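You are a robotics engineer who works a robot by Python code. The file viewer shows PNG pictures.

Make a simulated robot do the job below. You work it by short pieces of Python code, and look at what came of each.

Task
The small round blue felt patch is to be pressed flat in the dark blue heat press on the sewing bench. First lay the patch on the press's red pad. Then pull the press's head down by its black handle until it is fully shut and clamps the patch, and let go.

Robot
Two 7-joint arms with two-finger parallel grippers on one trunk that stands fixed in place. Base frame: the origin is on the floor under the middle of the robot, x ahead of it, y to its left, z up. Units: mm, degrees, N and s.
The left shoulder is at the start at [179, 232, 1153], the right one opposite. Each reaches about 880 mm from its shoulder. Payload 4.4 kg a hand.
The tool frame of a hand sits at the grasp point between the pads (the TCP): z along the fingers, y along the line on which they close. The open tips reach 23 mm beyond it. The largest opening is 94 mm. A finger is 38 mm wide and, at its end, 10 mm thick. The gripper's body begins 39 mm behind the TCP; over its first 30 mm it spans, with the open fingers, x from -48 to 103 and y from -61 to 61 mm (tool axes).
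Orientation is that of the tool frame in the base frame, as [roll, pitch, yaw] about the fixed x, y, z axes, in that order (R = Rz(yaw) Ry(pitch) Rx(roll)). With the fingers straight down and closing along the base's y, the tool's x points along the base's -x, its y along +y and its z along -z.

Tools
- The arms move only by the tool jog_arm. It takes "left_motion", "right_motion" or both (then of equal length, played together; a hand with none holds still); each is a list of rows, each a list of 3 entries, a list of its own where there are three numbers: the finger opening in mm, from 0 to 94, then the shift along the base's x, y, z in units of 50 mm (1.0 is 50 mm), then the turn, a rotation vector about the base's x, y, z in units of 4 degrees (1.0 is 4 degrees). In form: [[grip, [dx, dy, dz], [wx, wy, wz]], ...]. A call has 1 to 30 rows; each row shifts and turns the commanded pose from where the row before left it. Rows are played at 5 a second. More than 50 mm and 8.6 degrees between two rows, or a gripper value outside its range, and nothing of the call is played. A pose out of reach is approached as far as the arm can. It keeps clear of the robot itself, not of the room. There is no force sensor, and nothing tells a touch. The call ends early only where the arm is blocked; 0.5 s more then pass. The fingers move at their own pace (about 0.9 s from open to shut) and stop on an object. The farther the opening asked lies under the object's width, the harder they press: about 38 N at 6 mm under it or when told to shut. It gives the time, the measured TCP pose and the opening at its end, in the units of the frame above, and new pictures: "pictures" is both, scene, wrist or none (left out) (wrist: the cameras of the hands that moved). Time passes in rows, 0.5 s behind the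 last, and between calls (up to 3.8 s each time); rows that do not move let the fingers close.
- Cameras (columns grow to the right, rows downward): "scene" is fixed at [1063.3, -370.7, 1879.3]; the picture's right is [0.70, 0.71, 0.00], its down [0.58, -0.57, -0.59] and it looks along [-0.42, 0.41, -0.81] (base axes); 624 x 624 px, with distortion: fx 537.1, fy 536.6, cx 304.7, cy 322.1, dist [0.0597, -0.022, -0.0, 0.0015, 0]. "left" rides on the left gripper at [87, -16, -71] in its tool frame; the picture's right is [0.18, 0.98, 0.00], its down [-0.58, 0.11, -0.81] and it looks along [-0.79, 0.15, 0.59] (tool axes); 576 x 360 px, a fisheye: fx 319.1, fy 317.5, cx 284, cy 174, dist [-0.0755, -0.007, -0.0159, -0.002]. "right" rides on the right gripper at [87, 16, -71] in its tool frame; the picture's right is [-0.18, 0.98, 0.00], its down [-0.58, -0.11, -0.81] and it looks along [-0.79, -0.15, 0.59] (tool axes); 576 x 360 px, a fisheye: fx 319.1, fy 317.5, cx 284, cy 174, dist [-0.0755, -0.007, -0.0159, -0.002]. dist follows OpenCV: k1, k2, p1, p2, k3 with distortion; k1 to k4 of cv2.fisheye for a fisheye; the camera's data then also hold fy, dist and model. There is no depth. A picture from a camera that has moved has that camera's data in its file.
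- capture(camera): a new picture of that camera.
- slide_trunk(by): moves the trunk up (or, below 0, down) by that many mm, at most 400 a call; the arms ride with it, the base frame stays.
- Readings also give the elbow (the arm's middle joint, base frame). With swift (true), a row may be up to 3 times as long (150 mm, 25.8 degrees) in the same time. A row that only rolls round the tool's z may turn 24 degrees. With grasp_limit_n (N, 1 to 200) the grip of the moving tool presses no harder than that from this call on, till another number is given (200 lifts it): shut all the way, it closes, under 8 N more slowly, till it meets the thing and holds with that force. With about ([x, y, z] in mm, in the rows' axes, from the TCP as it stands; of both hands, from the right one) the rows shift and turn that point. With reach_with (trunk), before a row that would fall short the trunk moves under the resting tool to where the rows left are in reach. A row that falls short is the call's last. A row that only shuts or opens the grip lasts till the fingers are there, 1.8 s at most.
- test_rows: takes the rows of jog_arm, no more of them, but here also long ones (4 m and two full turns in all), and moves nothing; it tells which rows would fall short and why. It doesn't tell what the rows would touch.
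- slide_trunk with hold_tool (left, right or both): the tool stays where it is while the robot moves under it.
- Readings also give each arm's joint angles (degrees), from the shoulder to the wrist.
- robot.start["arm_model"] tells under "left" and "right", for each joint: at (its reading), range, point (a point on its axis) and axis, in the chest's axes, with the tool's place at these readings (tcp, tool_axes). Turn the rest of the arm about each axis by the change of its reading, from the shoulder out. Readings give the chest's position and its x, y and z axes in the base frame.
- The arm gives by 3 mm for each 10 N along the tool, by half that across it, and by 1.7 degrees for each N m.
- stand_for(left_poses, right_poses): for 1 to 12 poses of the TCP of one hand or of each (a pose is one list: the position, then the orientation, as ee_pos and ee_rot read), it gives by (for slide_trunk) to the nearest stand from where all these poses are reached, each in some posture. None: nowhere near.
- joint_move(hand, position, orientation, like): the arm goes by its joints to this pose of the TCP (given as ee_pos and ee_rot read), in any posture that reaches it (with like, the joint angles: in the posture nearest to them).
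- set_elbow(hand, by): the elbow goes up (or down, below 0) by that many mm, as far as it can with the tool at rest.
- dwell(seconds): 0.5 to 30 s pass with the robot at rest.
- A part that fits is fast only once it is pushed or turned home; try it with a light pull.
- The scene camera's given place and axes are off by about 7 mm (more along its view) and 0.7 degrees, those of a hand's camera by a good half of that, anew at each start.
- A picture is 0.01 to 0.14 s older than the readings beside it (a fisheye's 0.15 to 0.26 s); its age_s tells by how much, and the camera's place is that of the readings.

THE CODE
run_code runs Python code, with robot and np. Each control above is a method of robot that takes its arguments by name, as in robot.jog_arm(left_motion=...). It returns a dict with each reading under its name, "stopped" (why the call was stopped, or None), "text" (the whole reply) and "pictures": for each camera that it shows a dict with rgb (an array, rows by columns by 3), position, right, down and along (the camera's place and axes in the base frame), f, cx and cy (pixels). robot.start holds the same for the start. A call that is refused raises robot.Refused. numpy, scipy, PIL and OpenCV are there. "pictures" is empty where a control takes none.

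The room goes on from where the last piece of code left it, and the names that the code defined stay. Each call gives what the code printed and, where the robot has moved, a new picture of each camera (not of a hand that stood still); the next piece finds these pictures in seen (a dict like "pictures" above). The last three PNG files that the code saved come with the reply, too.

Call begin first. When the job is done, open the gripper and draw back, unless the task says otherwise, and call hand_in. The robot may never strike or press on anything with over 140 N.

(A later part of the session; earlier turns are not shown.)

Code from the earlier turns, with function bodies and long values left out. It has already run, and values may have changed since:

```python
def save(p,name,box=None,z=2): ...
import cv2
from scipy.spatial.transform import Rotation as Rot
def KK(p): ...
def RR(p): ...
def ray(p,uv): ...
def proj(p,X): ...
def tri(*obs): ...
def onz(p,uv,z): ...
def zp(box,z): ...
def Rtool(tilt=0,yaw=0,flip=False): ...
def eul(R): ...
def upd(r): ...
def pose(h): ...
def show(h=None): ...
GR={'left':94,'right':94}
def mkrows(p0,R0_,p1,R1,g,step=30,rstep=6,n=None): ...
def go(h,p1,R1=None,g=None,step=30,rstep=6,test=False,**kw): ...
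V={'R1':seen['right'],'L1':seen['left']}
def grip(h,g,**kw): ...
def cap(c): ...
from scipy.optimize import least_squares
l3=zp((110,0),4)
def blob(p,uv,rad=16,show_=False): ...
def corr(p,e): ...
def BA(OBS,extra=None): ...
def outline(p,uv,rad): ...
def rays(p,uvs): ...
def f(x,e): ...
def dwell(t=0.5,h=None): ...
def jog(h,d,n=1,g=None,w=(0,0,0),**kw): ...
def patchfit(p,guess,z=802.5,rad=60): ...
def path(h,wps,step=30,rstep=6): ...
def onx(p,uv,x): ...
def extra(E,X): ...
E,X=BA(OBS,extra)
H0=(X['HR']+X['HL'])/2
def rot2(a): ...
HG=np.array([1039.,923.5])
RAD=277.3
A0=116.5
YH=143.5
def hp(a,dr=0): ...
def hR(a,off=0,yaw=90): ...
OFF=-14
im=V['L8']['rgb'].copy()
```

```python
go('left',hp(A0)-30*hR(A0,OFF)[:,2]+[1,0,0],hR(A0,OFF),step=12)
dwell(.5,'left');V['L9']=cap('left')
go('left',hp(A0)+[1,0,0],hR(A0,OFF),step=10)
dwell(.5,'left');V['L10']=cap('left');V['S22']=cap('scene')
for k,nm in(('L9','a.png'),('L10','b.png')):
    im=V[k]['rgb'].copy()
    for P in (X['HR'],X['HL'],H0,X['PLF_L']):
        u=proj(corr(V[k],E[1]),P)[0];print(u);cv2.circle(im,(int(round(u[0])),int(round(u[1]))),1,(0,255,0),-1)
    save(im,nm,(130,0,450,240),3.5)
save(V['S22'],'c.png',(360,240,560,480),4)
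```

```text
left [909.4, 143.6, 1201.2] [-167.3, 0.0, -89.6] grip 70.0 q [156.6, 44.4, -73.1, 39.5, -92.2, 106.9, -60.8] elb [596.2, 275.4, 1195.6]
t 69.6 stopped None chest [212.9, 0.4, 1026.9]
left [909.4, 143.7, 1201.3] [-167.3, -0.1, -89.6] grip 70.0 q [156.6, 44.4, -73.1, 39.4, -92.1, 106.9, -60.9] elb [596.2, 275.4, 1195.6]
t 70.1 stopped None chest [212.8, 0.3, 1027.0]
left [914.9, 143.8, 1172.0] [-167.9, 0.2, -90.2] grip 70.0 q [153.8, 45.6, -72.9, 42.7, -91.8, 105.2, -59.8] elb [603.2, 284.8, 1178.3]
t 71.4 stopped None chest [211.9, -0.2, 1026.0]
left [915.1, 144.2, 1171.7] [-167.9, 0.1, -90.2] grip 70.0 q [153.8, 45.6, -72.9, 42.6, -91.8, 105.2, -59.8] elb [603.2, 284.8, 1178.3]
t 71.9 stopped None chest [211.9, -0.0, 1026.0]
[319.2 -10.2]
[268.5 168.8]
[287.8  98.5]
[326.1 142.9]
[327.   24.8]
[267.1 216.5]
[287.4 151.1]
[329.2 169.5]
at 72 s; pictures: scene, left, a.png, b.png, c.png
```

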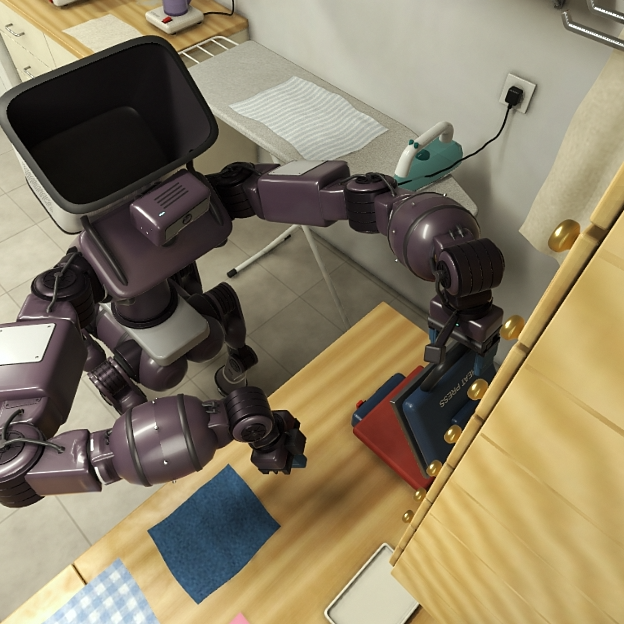

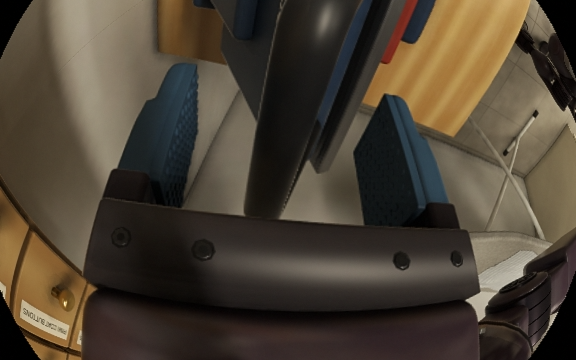

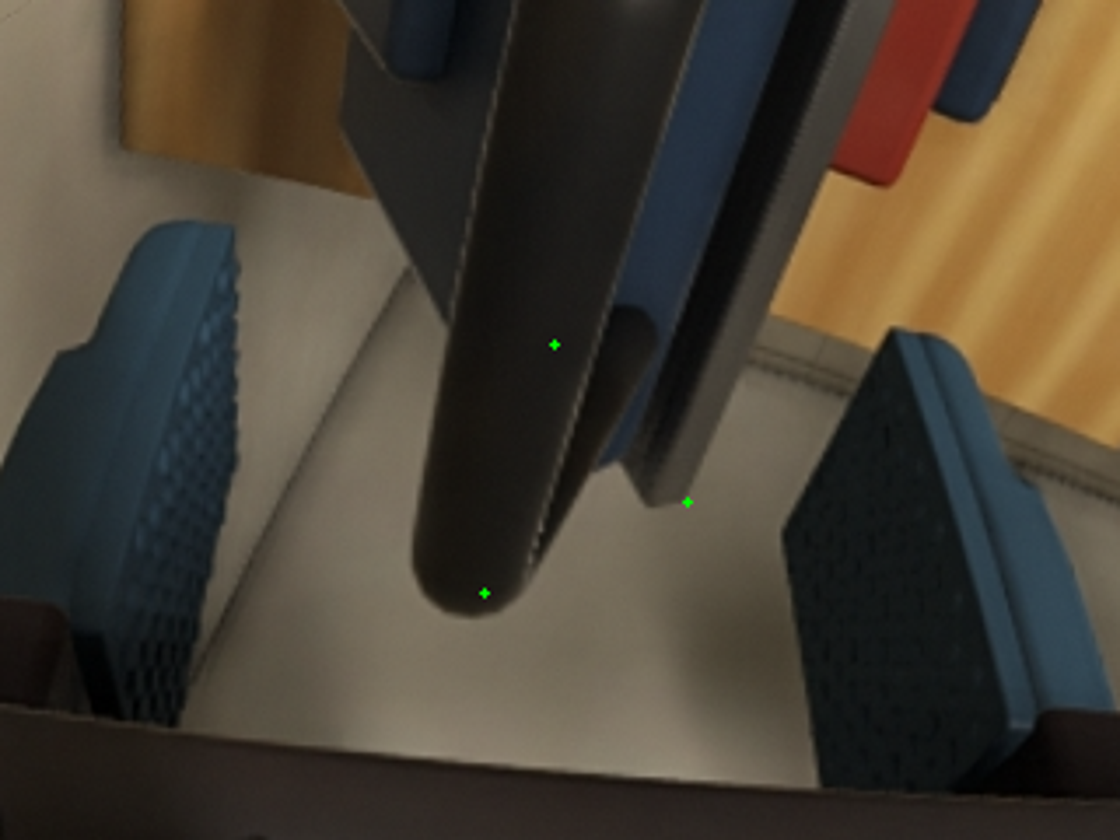

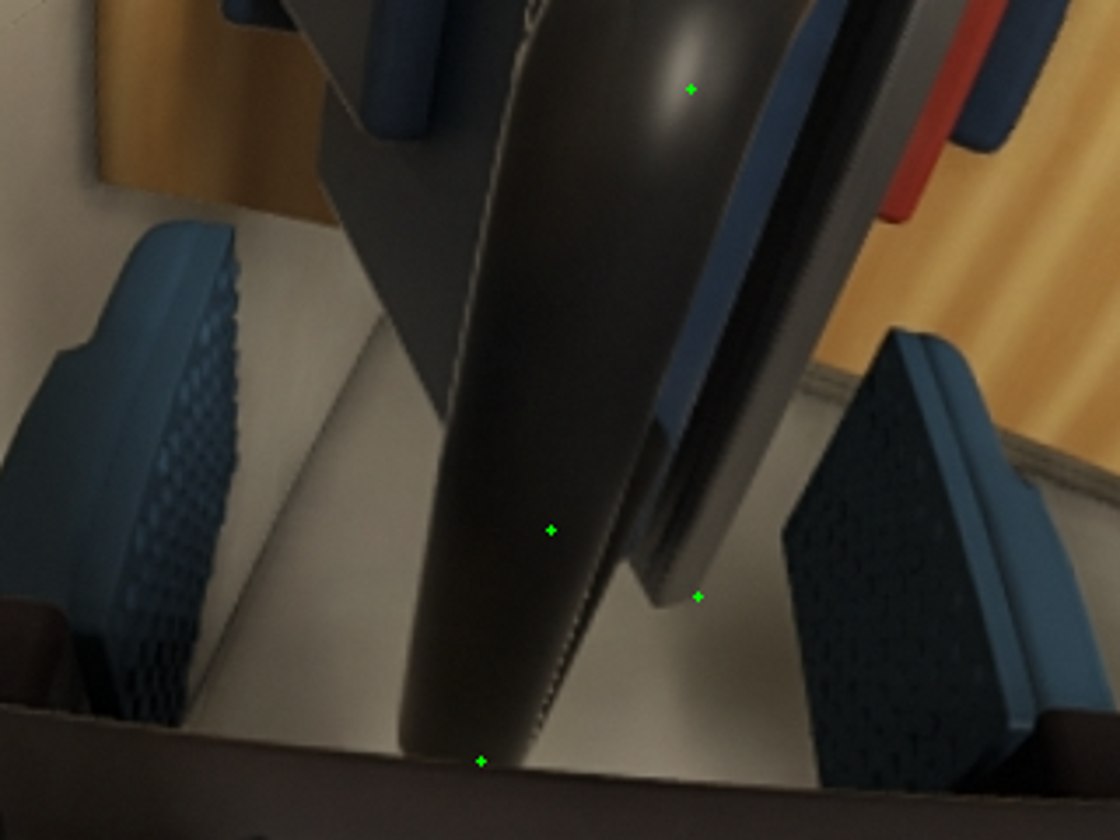

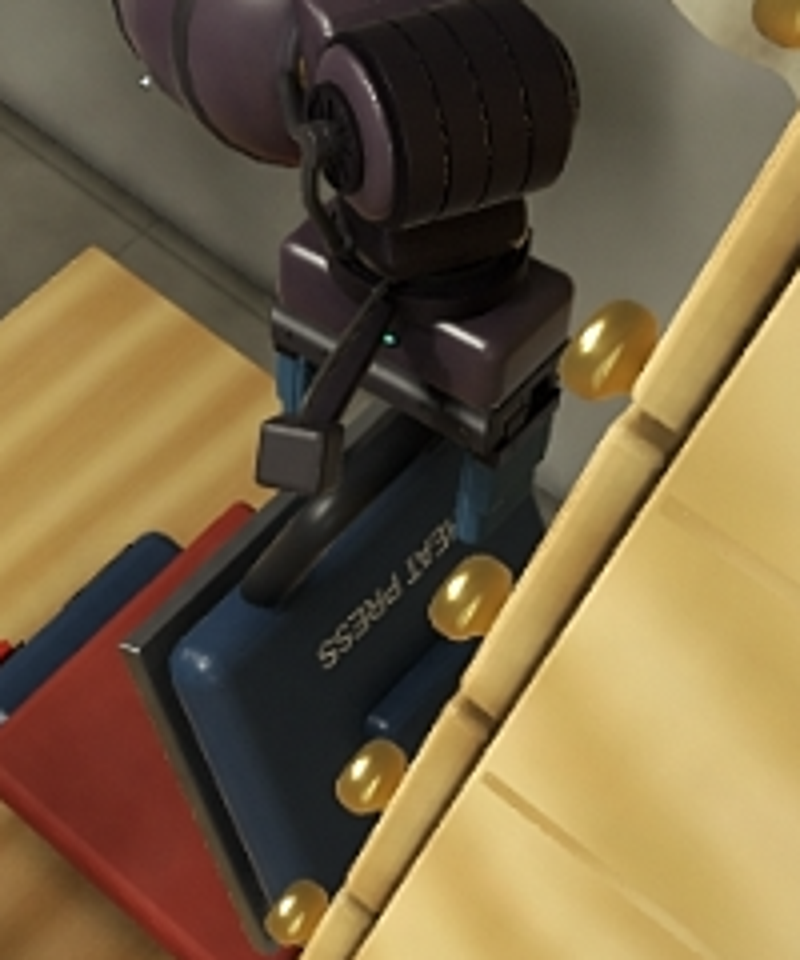

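```python
z35=zp((130,0),3.5)
SIL=[('L10',z35(*u)) for u in((478,270),(447,420),(404,690),(715,245),(655,405),(545,712))]+[('L9',z35(*u)) for u in((505,60),(450,330),(420,500),(680,60),(608,305),(550,500))]+[('L3',l3(*u)) for u in((330,562),(500,578),(330,611),(500,629))]
def f(x):
    res=[]
    for k,uv in SIL:
        o,d=ray(corr(V[k],E[1]),uv);n=np.cross(d,[0,1,0]);n/=np.linalg.norm(n)
        res.append(abs(n@(np.array([x[0],0,x[1]])-o))-x[2])
    return np.array(res)
r=least_squares(f,[918,1171,9]);print(r.x,r.fun)
```

```text
[ 918.6 1174.5    8.4] [-0.1  0.2  0.1  0.6  0.4  0.6  0.2  0.4  0.3 -0.4 -0.1  0.1 -0.9 -0.2 -0.6 -0.8]
at 72 s; pictures: none, as the robot has not moved
```

```python
p,R=pose('left');d=np.array([918.4,143.5,1173.0])-p
jog('left',d,n=2,g=30)
dwell(.5,'left')
jog('left',[0,0,0],g=0,grasp_limit_n=200)
dwell(.5,'left')
V['R21']=cap('right')
```

```text
left [918.5, 142.3, 1172.1] [-167.9, 0.1, -90.2] grip 30.0 q [154.1, 44.7, -73.1, 40.7, -92.0, 105.1, -60.8] elb [603.6, 279.3, 1180.1]
t 72.8 stopped None chest [212.0, -0.0, 1026.0]
left [918.5, 142.4, 1172.0] [-167.9, 0.1, -90.2] grip 30.0 q [154.1, 44.7, -73.1, 40.8, -92.0, 105.1, -60.8] elb [603.6, 279.3, 1180.1]
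t 73.3 stopped None chest [212.0, -0.0, 1026.0]
left [918.1, 142.5, 1172.0] [-167.9, 0.1, -90.2] grip 17.8 q [154.0, 44.8, -73.0, 40.9, -92.0, 105.1, -60.7] elb [603.0, 279.6, 1180.9]
t 74.3 stopped None chest [211.8, -0.0, 1026.0]
left [918.1, 142.5, 1172.0] [-167.9, 0.1, -90.2] grip 17.8 q [154.0, 44.8, -73.0, 40.9, -92.0, 105.1, -60.7] elb [600.1, 282.6, 1179.4]
t 74.8 stopped None chest [211.8, -0.0, 1026.0]
at 75 s; pictures: scene, left
```

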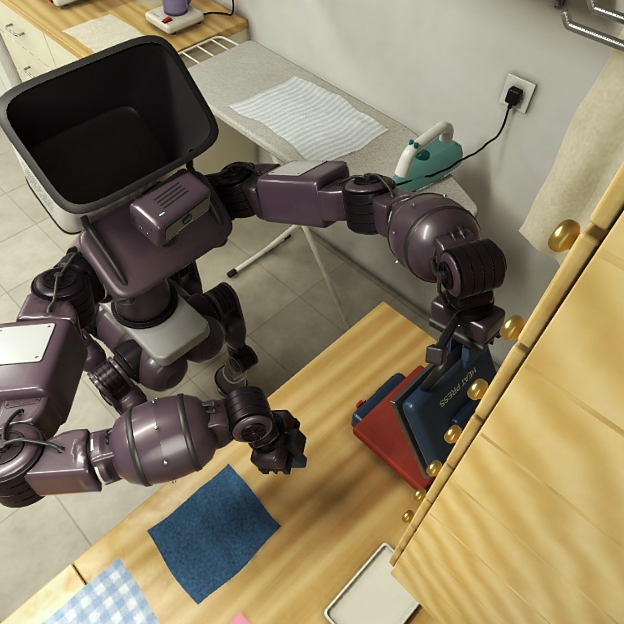

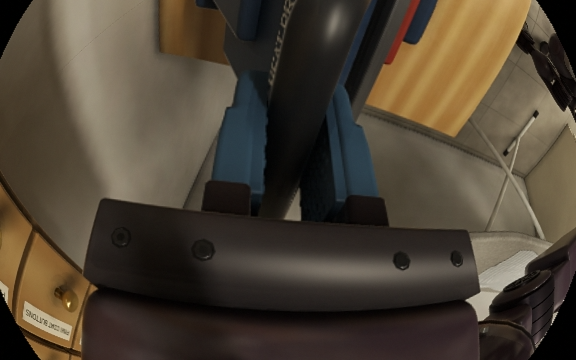

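```python
G0,GR0=pose('left');G0=G0.copy();CUR=[0.]
def arcp(t):
    v=rot2(t)@(G0[[0,2]]-HG);return np.array([HG[0]+v[0],G0[1],HG[1]+v[1]])
def arc(t1,dt=1.5):
    t0=CUR[0];n=max(1,int(np.ceil(abs(t1-t0)/dt)));ts=np.linspace(t0,t1,n+1)
    rows=[[float(GR['left']),[float(x) for x in (arcp(b_)-arcp(a_))/50],[0.,float(-(b_-a_)/4),0.]] for a_,b_ in zip(ts[:-1],ts[1:])]
    r=upd(robot.jog_arm(left_motion=rows));st=r['stopped'];CUR[0]=t1
    if st: print('STOPPED',st,r['text'])
    upd(robot.dwell(seconds=.5));show('left')
    p,R=pose('left');v=p[[0,2]]-HG;v0=G0[[0,2]]-HG
    am=np.degrees(np.arctan2(v[1],v[0])-np.arctan2(v0[1],v0[0]))
    print('cmd %.2f meas %.2f lag mm %.1f dr %.1f rot err'%(t1,am,np.radians(t1-am)*278,np.linalg.norm(v)-np.linalg.norm(v0)),np.round(np.degrees(Rot.from_matrix(R@(Rot.from_euler('y',-t1,degrees=True).as_matrix()@GR0).T).as_rotvec()),2))
    return st
arc(5);arc(15)
```

```text
left [897.4, 143.1, 1162.2] [-162.8, 0.0, -90.2] grip 17.8 q [151.4, 52.4, -71.8, 58.4, -92.6, 101.4, -51.5] elb [598.2, 330.6, 1167.5]
t 76.6 stopped None chest [211.8, 0.2, 1026.0]
cmd 5.00 meas 4.73 lag mm 1.3 dr 1.2 rot err [-0.1 -0.1 -0. ]
left [857.7, 143.5, 1133.1] [-152.6, 0.1, -90.1] grip 17.8 q [147.4, 62.2, -70.6, 82.4, -97.4, 93.9, -38.6] elb [581.6, 391.4, 1145.7]
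t 78.9 stopped None chest [212.1, 0.2, 1026.0]
cmd 15.00 meas 14.92 lag mm 0.4 dr 0.8 rot err [-0.1 -0.3  0.1]
at 79 s; pictures: scene, left
```

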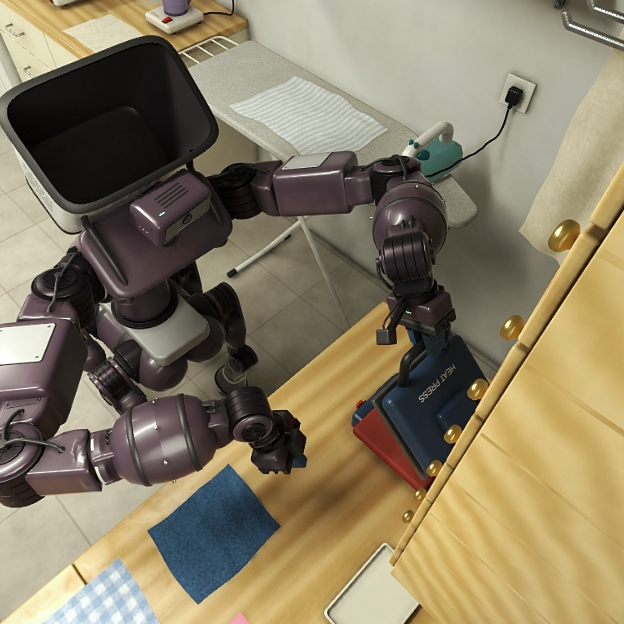

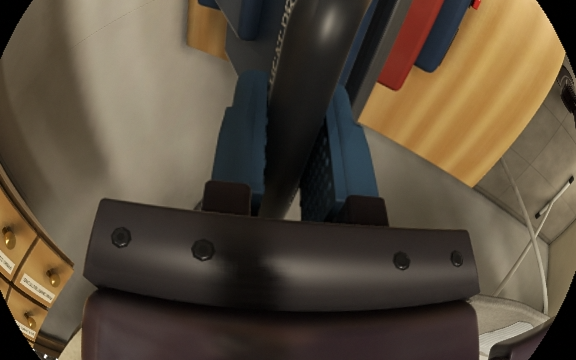

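```python
if not arc(30): arc(42)
V['R22']=cap('right')
save(V['R22'],'a.png',(296,0,576,280),4)
```

```text
left [810.8, 142.6, 1079.8] [-137.6, 0.2, -90.0] grip 17.8 q [144.5, 71.9, -74.0, 107.2, -110.7, 84.1, -22.3] elb [556.7, 449.8, 1127.0]
t 81.9 stopped None chest [213.4, -0.6, 1023.9]
cmd 30.00 meas 29.65 lag mm 1.7 dr 0.2 rot err [ 0.  -0.3  0.1]
left [783.1, 142.6, 1028.6] [-125.2, 0.2, -90.0] grip 17.8 q [138.2, 75.5, -75.9, 121.2, -129.4, 80.8, -9.4] elb [541.7, 472.6, 1106.2]
t 84.5 stopped None chest [213.4, -0.6, 1023.9]
cmd 42.00 meas 41.73 lag mm 1.3 dr 0.3 rot err [-0.  -0.7  0.1]
at 84 s; pictures: scene, left, a.png
```

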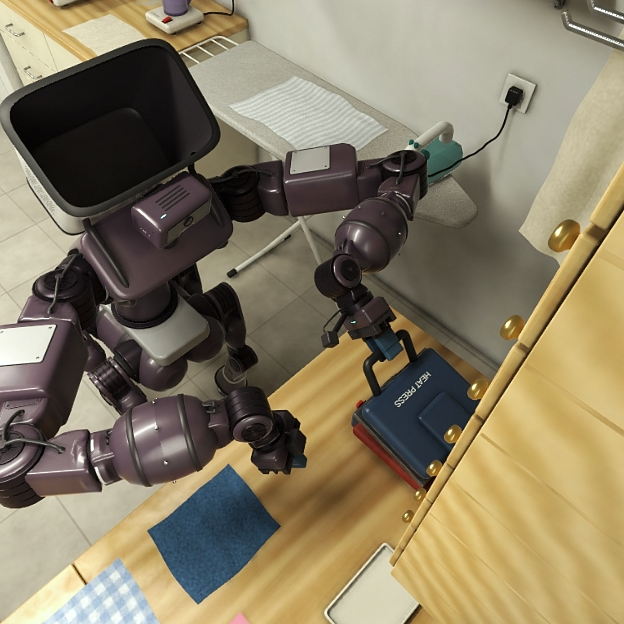

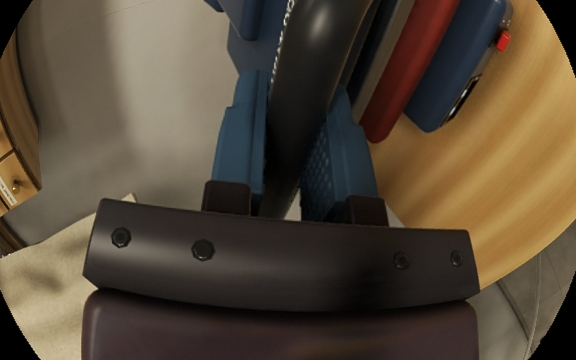

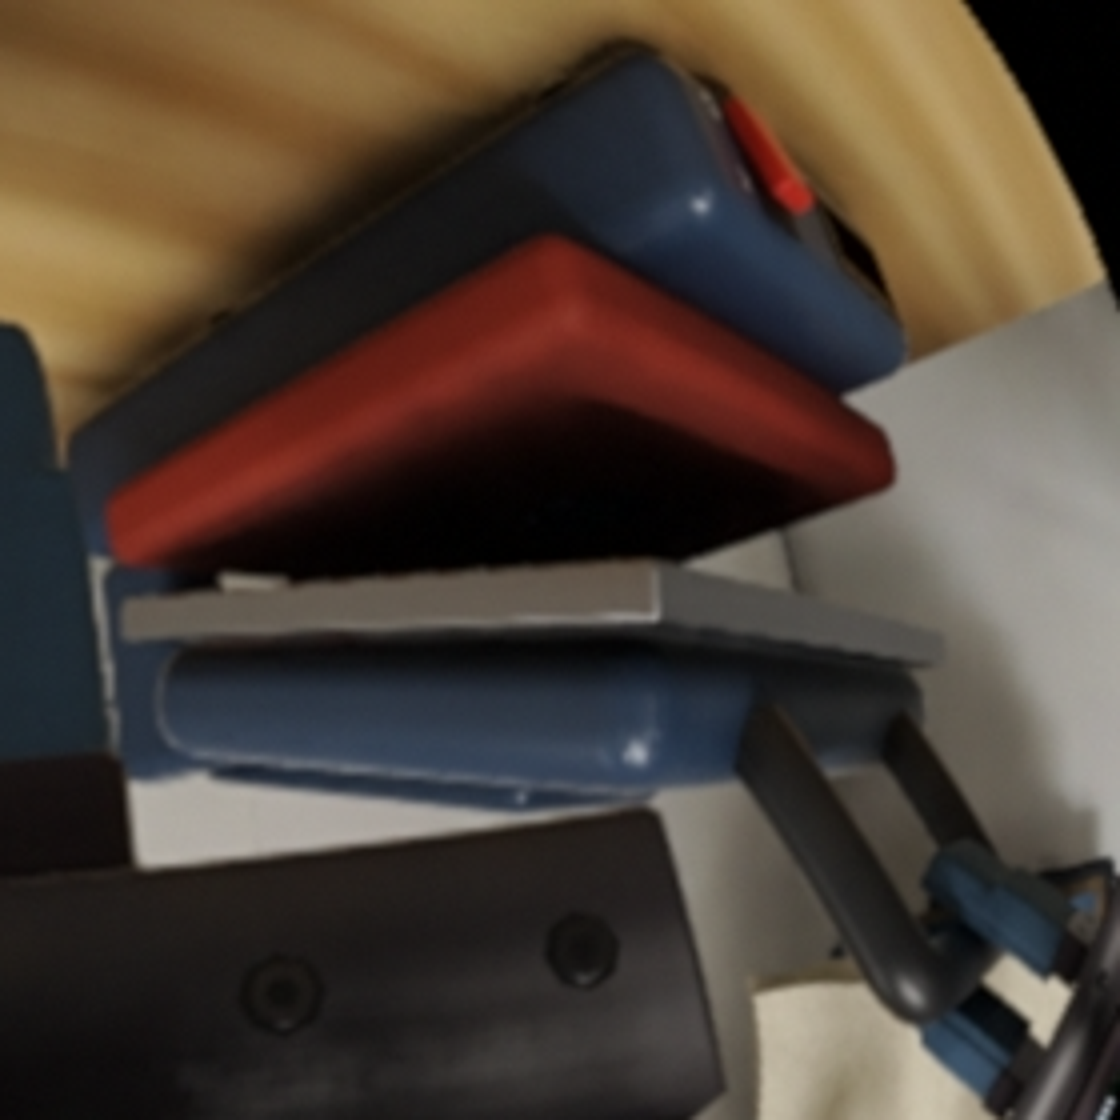

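```python
go('right',[815,-110,862],Rtool(25,38),step=15)
if not arc(47,1): arc(50,1)
V['R23']=cap('right')
save(V['R23'],'a.png',(296,60,576,300),4)
```

```text
right [815.4, -111.1, 862.0] [180.0, 25.2, -141.6] grip 0.0 q [128.1, 67.9, -82.2, 101.7, -98.3, 60.6, -152.2] elb [572.4, -445.6, 1049.4]
t 86.3 stopped None chest [213.0, -0.3, 1025.1]
left [774.8, 142.2, 1006.0] [-120.2, 0.2, -90.0] grip 17.8 q [134.5, 75.8, -77.2, 125.3, -138.9, 80.5, -4.3] elb [541.3, 477.2, 1085.2]
t 88.1 stopped None chest [212.8, -0.4, 1025.0]
cmd 47.00 meas 46.71 lag mm 1.4 dr 0.4 rot err [-0.  -0.7  0.1]
left [771.3, 143.6, 992.5] [-117.3, 0.3, -90.1] grip 17.8 q [132.4, 75.8, -78.0, 127.2, -144.7, 80.8, -1.5] elb [544.0, 477.7, 1078.6]
t 89.6 stopped None chest [213.0, -0.4, 1025.0]
cmd 50.00 meas 49.60 lag mm 1.9 dr 0.1 rot err [ 0.1 -0.6 -0.1]
at 90 s; pictures: scene, right, left, a.png
```

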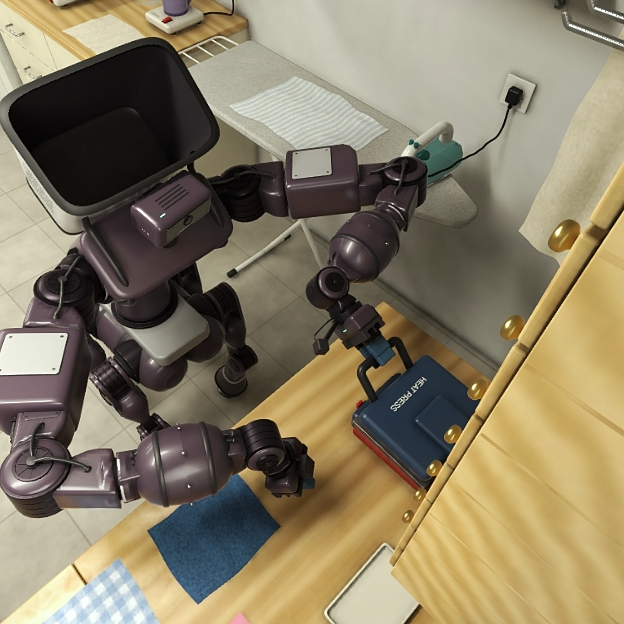

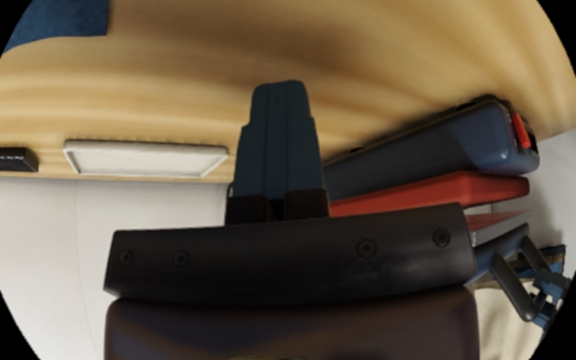

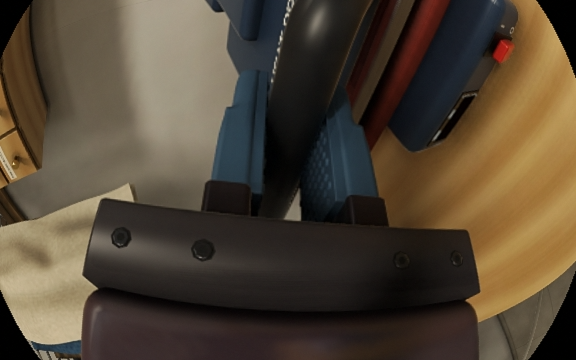

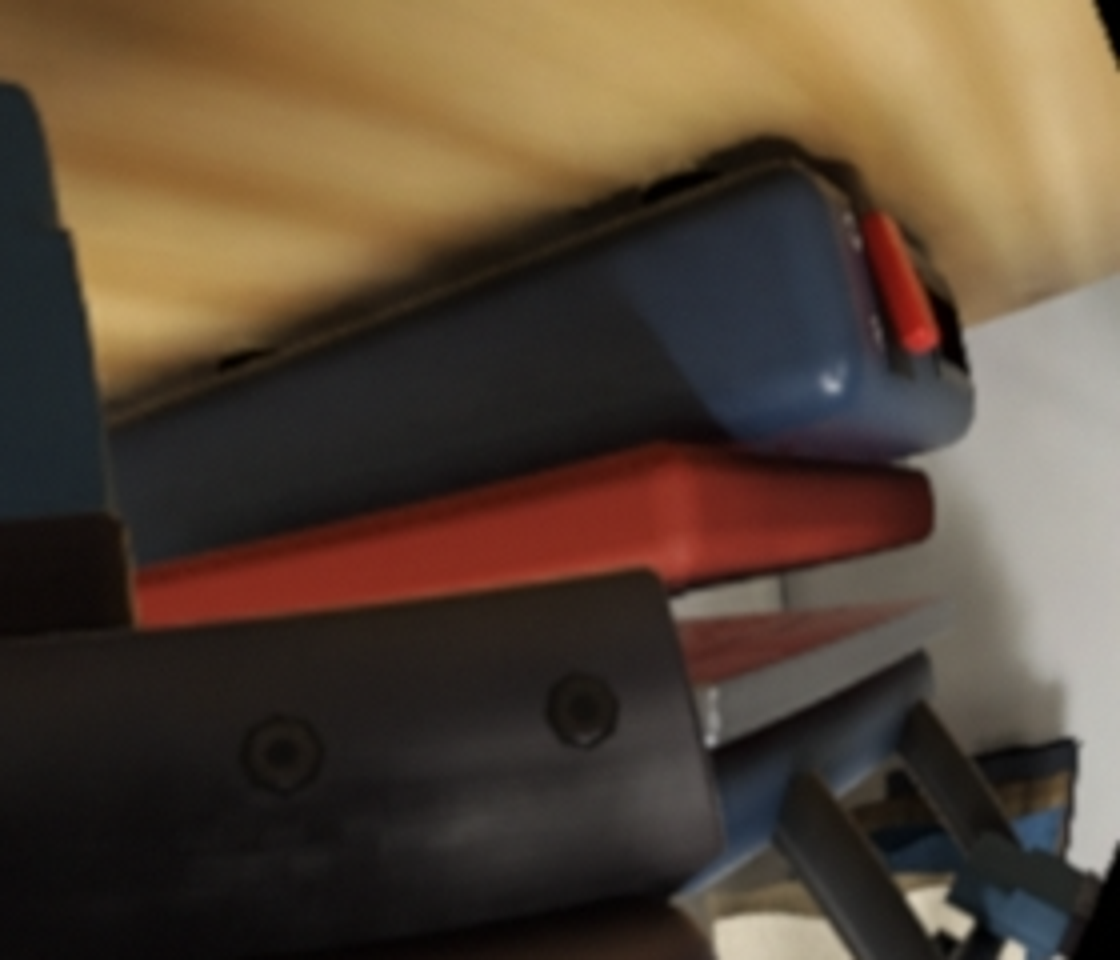

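```python
go('right',[850,-110,884],Rtool(38,32),step=10,rstep=3)
dwell(.5,'right')
V['R24']=cap('right')
save(V['R24'],'a.png',(296,80,576,260),4)
for t in(52,53,54):
    if arc(t,.7): break
V['R25']=cap('right')
save(V['R25'],'b.png',(296,80,576,260),4)
```

```text
right [848.8, -107.7, 885.4] [179.6, 37.8, -148.2] grip 0.0 q [126.6, 68.5, -79.7, 101.0, -109.2, 52.7, -142.2] elb [568.8, -445.0, 1042.8]
t 91.2 stopped None chest [213.0, -0.3, 1025.0]
right [848.6, -107.7, 885.1] [179.6, 37.8, -148.2] grip 0.0 q [126.6, 68.5, -79.7, 101.1, -109.2, 52.7, -142.2] elb [568.8, -445.0, 1042.8]
t 91.7 stopped None chest [213.0, -0.3, 1025.0]
left [768.4, 142.6, 982.5] [-115.3, 0.4, -90.0] grip 17.8 q [132.4, 75.9, -80.1, 128.4, -148.3, 80.8, 0.8] elb [541.3, 478.0, 1078.2]
t 93.2 stopped None chest [213.2, 0.6, 1024.0]
cmd 52.00 meas 51.76 lag mm 1.2 dr 0.6 rot err [ 0.2 -0.6  0. ]
left [767.2, 142.2, 977.7] [-114.4, 0.3, -90.0] grip 17.8 q [131.6, 75.9, -80.4, 128.8, -150.3, 80.9, 1.6] elb [542.4, 479.7, 1071.7]
t 94.4 stopped None chest [213.2, 0.5, 1024.0]
cmd 53.00 meas 52.78 lag mm 1.1 dr 0.8 rot err [ 0.1 -0.5  0. ]
left [766.8, 141.7, 973.2] [-113.5, 0.3, -90.0] grip 17.8 q [130.9, 75.8, -80.6, 129.1, -152.0, 81.1, 2.2] elb [545.9, 478.7, 1069.9]
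t 95.6 stopped None chest [213.0, 0.5, 1024.1]
cmd 54.00 meas 53.71 lag mm 1.4 dr 0.4 rot err [ 0.1 -0.4  0. ]
at 96 s; pictures: scene, right, left, a.png, b.png
```

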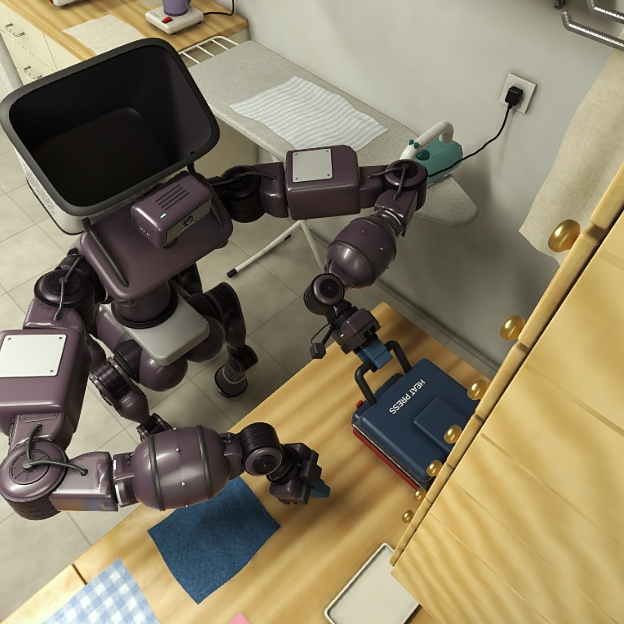

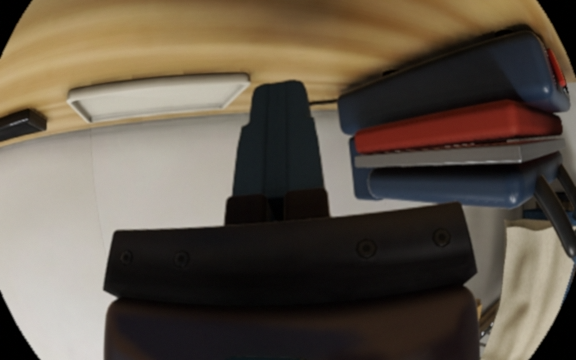

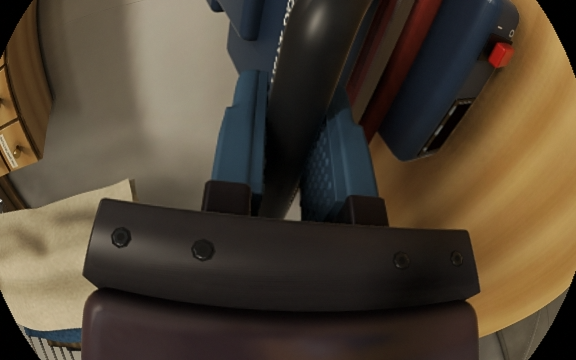

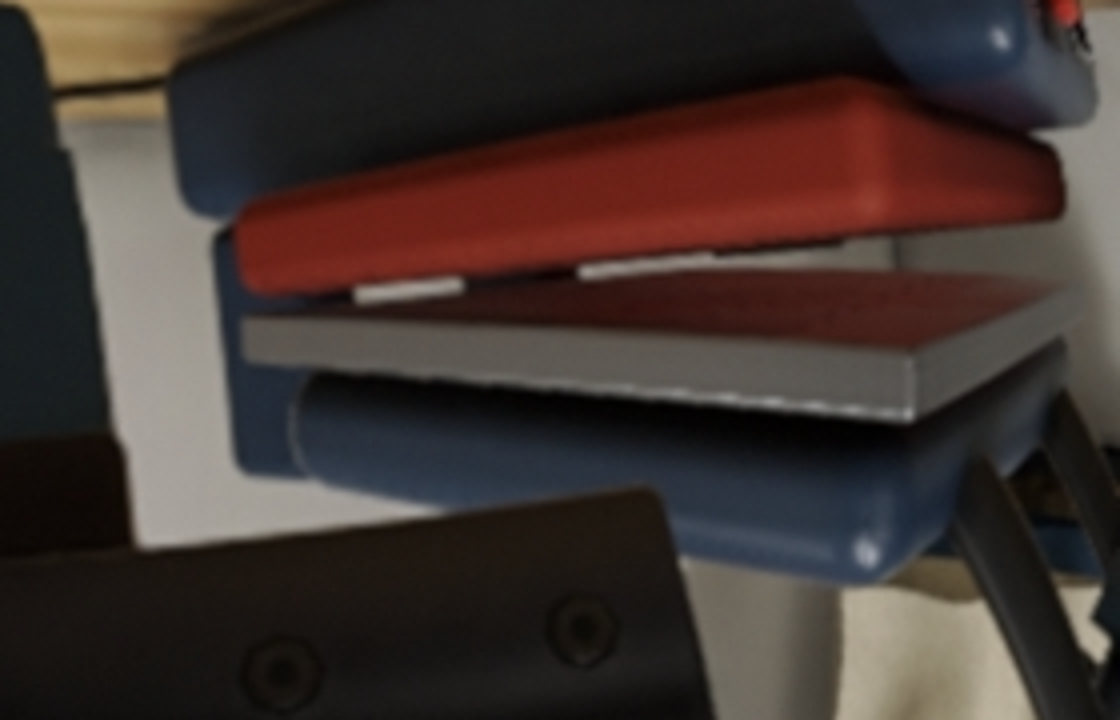

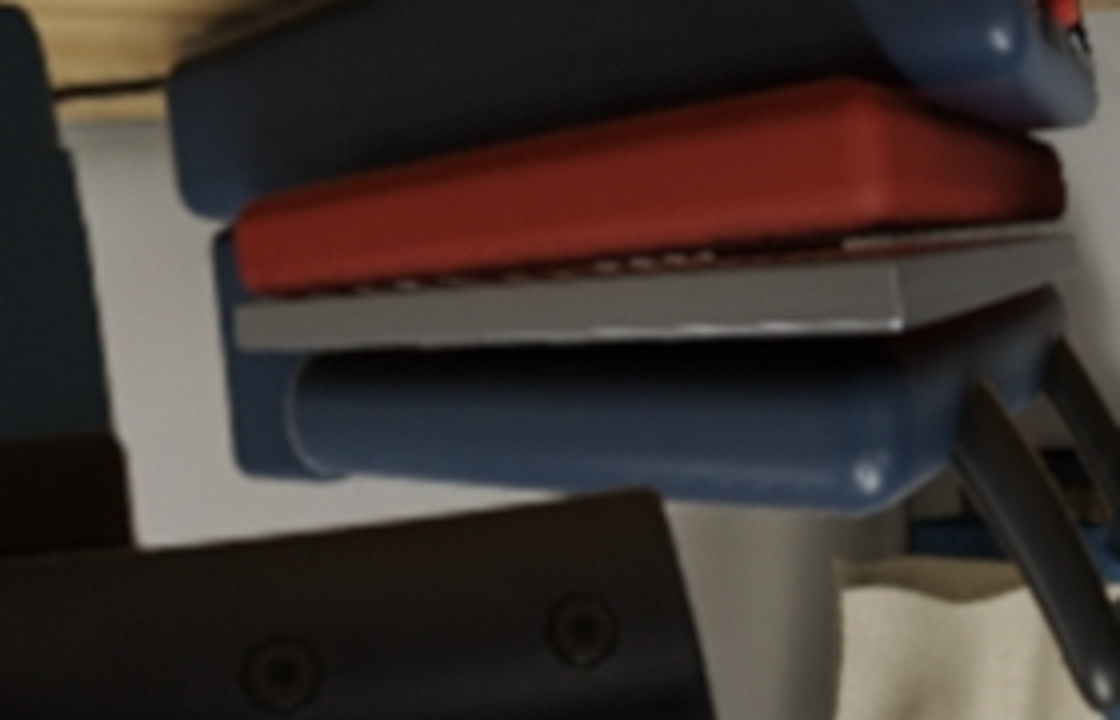

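```python
ims=[]
for t in(54.7,55.3,55.9,56.5):
    st=arc(t,.5)
    ims.append(cap('right')['rgb'][120:185,340:576])
    if st: break
save(np.vstack(ims),'a.png',None,5)
```

```text
left [766.8, 141.7, 973.1] [-113.3, 0.2, -90.0] grip 17.8 q [130.8, 75.7, -80.6, 129.1, -152.4, 81.1, 2.3] elb [545.9, 478.7, 1069.9]
t 96.8 stopped None chest [212.9, 1.6, 1024.3]
cmd 54.70 meas 53.73 lag mm 4.7 dr 0.3 rot err [-0.   0.1  0. ]
left [766.9, 141.7, 972.9] [-112.4, 0.1, -90.1] grip 17.8 q [130.4, 75.7, -80.6, 129.3, -153.6, 81.1, 2.7] elb [545.0, 482.8, 1068.1]
t 97.8 stopped None chest [212.6, 1.5, 1024.4]
cmd 55.30 meas 53.77 lag mm 7.4 dr 0.2 rot err [-0.1 -0.2 -0.1]
left [767.0, 141.7, 972.8] [-111.4, 0.3, -90.1] grip 17.8 q [130.1, 75.7, -80.7, 129.4, -155.1, 81.2, 3.1] elb [543.3, 480.4, 1066.4]
t 99.1 stopped None chest [212.3, 1.4, 1024.5]
cmd 55.90 meas 53.78 lag mm 10.3 dr 0.1 rot err [ 0.1 -0.6 -0.1]
left [767.1, 141.7, 972.7] [-110.3, 0.3, -90.0] grip 17.7 q [129.7, 75.6, -80.8, 129.5, -156.4, 81.4, 3.4] elb [543.8, 478.8, 1066.4]
t 100.1 stopped None chest [212.4, 0.3, 1023.7]
cmd 56.50 meas 53.80 lag mm 13.1 dr -0.0 rot err [ 0.1 -1.1  0. ]
at 100 s; pictures: scene, left, a.png
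```

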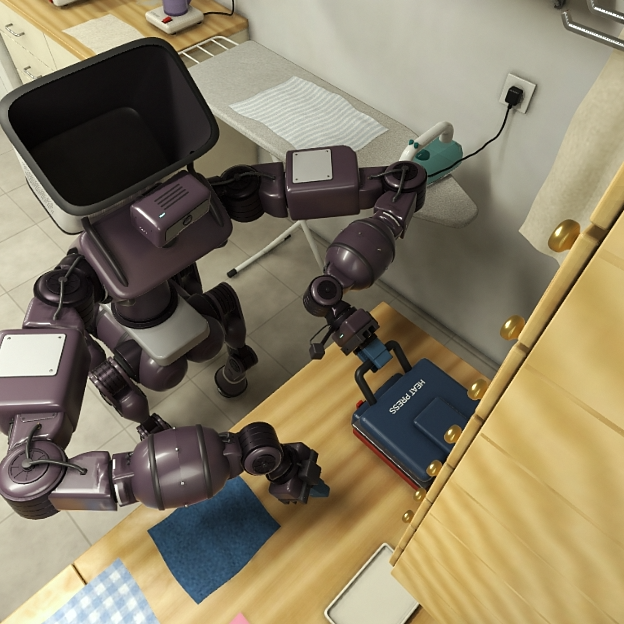

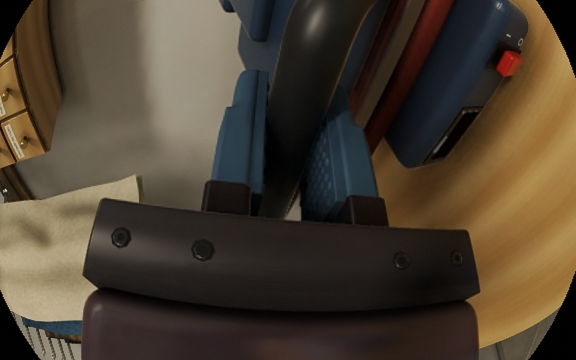

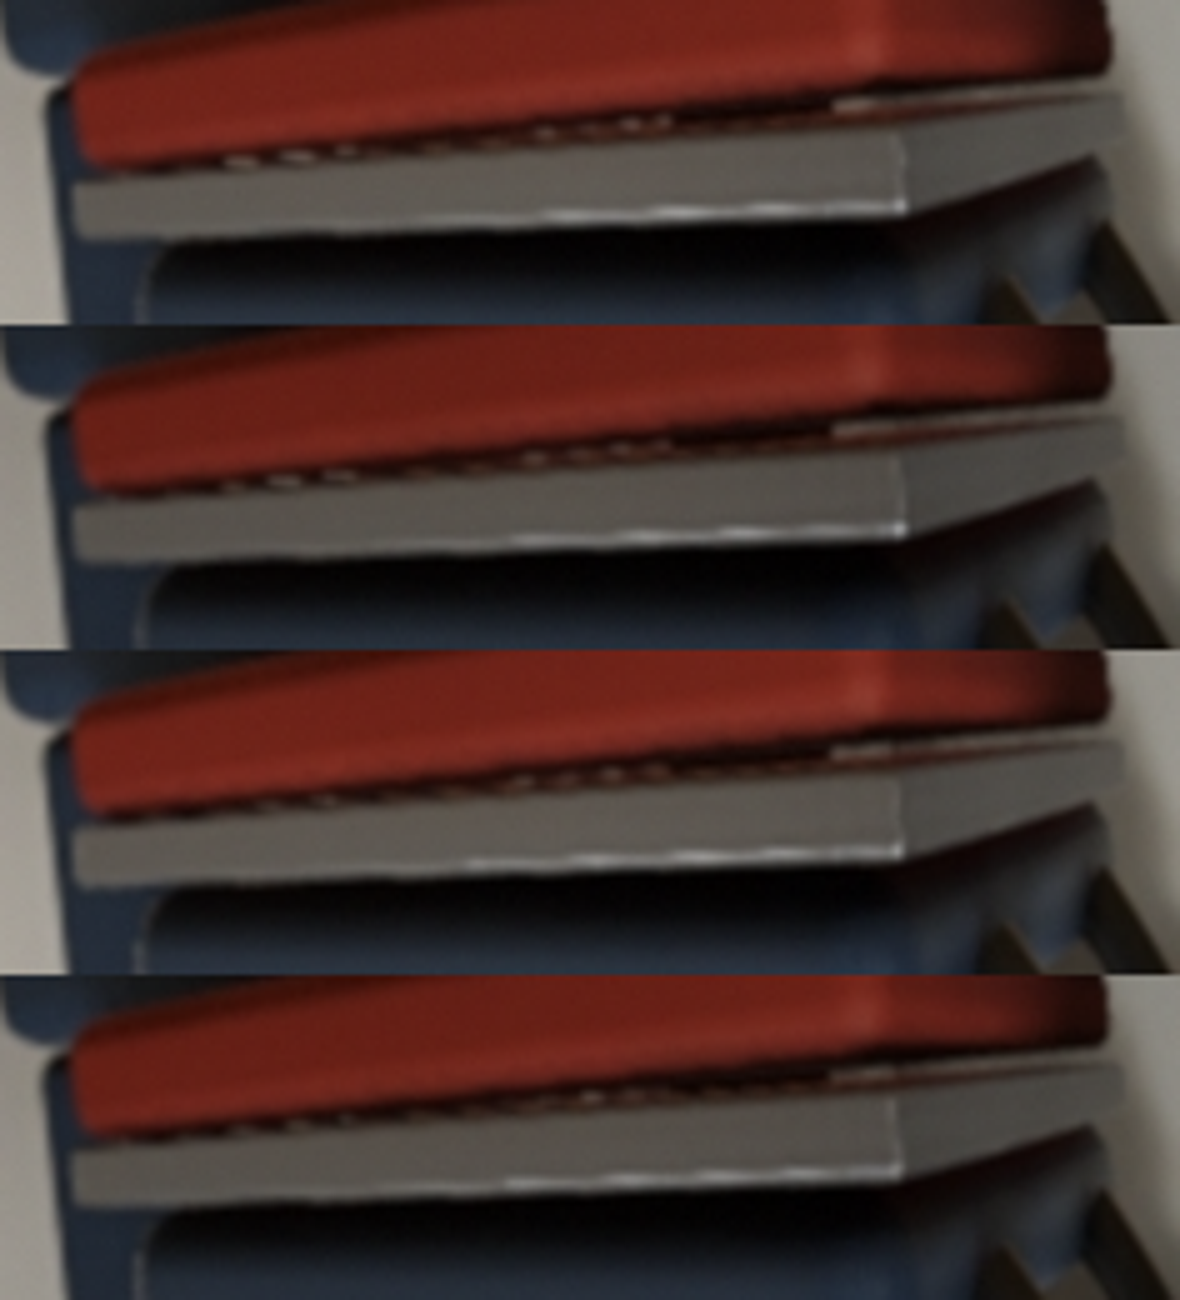

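```python
V['R26']=cap('right')
arc(54.3,.5)
V['R27']=cap('right')
print(V['R27']['position'])
def rect(p,y=None,xr=(800,1000),zr=(870,905),sc=6):
    p=corr(p,E[2]);xs=np.arange(xr[0],xr[1],1/sc);zs=np.arange(zr[1],zr[0],-1/sc);XX,ZZ=np.meshgrid(xs,zs)
    u=proj(p,np.c_[XX.ravel(),np.full(XX.size,y),ZZ.ravel()]).astype(np.float32)
    im=cv2.remap(p['rgb'],u[:,0].reshape(XX.shape),u[:,1].reshape(XX.shape),cv2.INTER_CUBIC)
    im=(255*(im/255)**.7).astype(np.uint8)
    for z in range(int(zr[0]),int(zr[1]),5): im[int((zr[1]-z)*sc)-1,:15]=(0,255,0)
    return im
save(np.vstack([rect(V['R24'],145),rect(V['R26'],145),rect(V['R27'],145),rect(V['R27'],35)]),'a.png',None,1)
```

```text
left [766.9, 141.7, 973.1] [-112.5, 0.3, -90.0] grip 17.7 q [130.3, 75.7, -80.2, 129.4, -153.4, 81.3, 2.4] elb [544.0, 479.8, 1067.4]
t 101.9 stopped None chest [213.9, 0.3, 1023.4]
cmd 54.30 meas 53.73 lag mm 2.8 dr 0.2 rot err [ 0.1 -1.1  0. ]
[ 746.1 -154.   891.5]
at 102 s; pictures: scene, a.png
```

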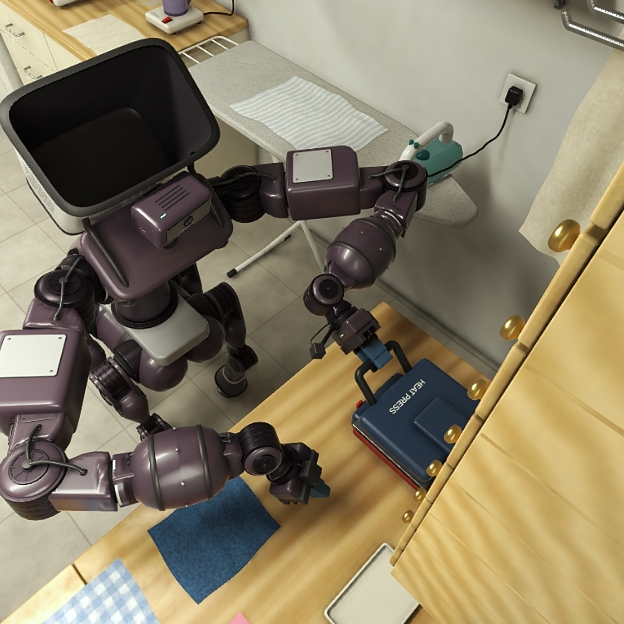

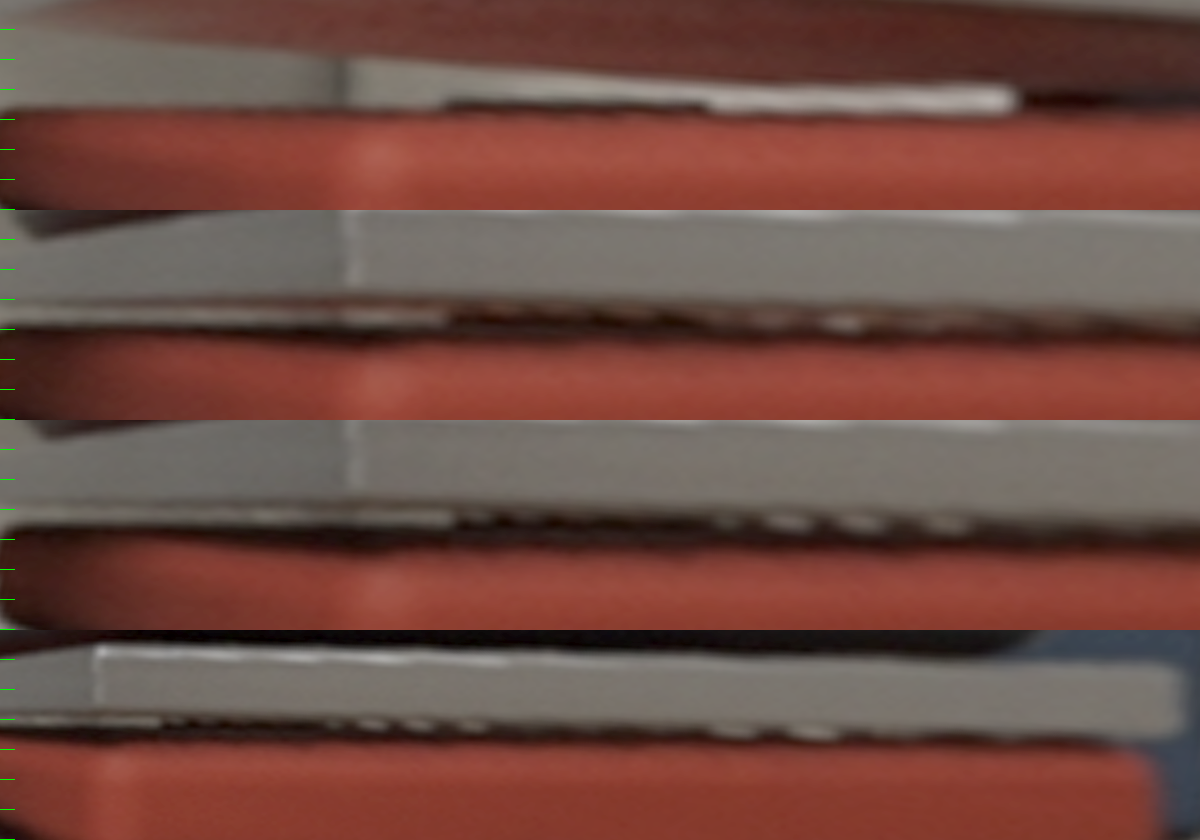

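```python
jog('left',[0,0,0],g=28)
jog('left',[0,0,0],g=56)
dwell(2,'left')
V['R28']=cap('right')
save(np.vstack([rect(V['R27'],145),rect(V['R28'],145),rect(V['R27'],35),rect(V['R28'],35)]),'a.png',None,1)
save(V['R28'],'b.png',(296,80,576,260),4)
```

```text
left [766.8, 143.0, 973.7] [-113.1, 0.2, -90.0] grip 27.7 q [130.3, 75.8, -80.2, 129.4, -152.8, 81.3, 2.3] elb [543.3, 480.3, 1069.3]
t 102.9 stopped None chest [213.7, 0.3, 1023.4]
left [766.8, 143.1, 973.5] [-113.4, -0.1, -90.0] grip 55.6 q [130.2, 75.9, -80.0, 129.4, -152.4, 81.0, 2.5] elb [543.3, 480.3, 1069.3]
t 103.6 stopped None chest [213.8, 0.3, 1023.4]
left [766.9, 143.5, 972.9] [-113.4, -0.1, -90.0] grip 55.6 q [130.2, 75.9, -80.1, 129.4, -152.4, 81.0, 2.5] elb [543.3, 480.3, 1069.3]
t 105.6 stopped None chest [213.8, 0.3, 1023.4]
at 106 s; pictures: scene, left, a.png, b.png
```

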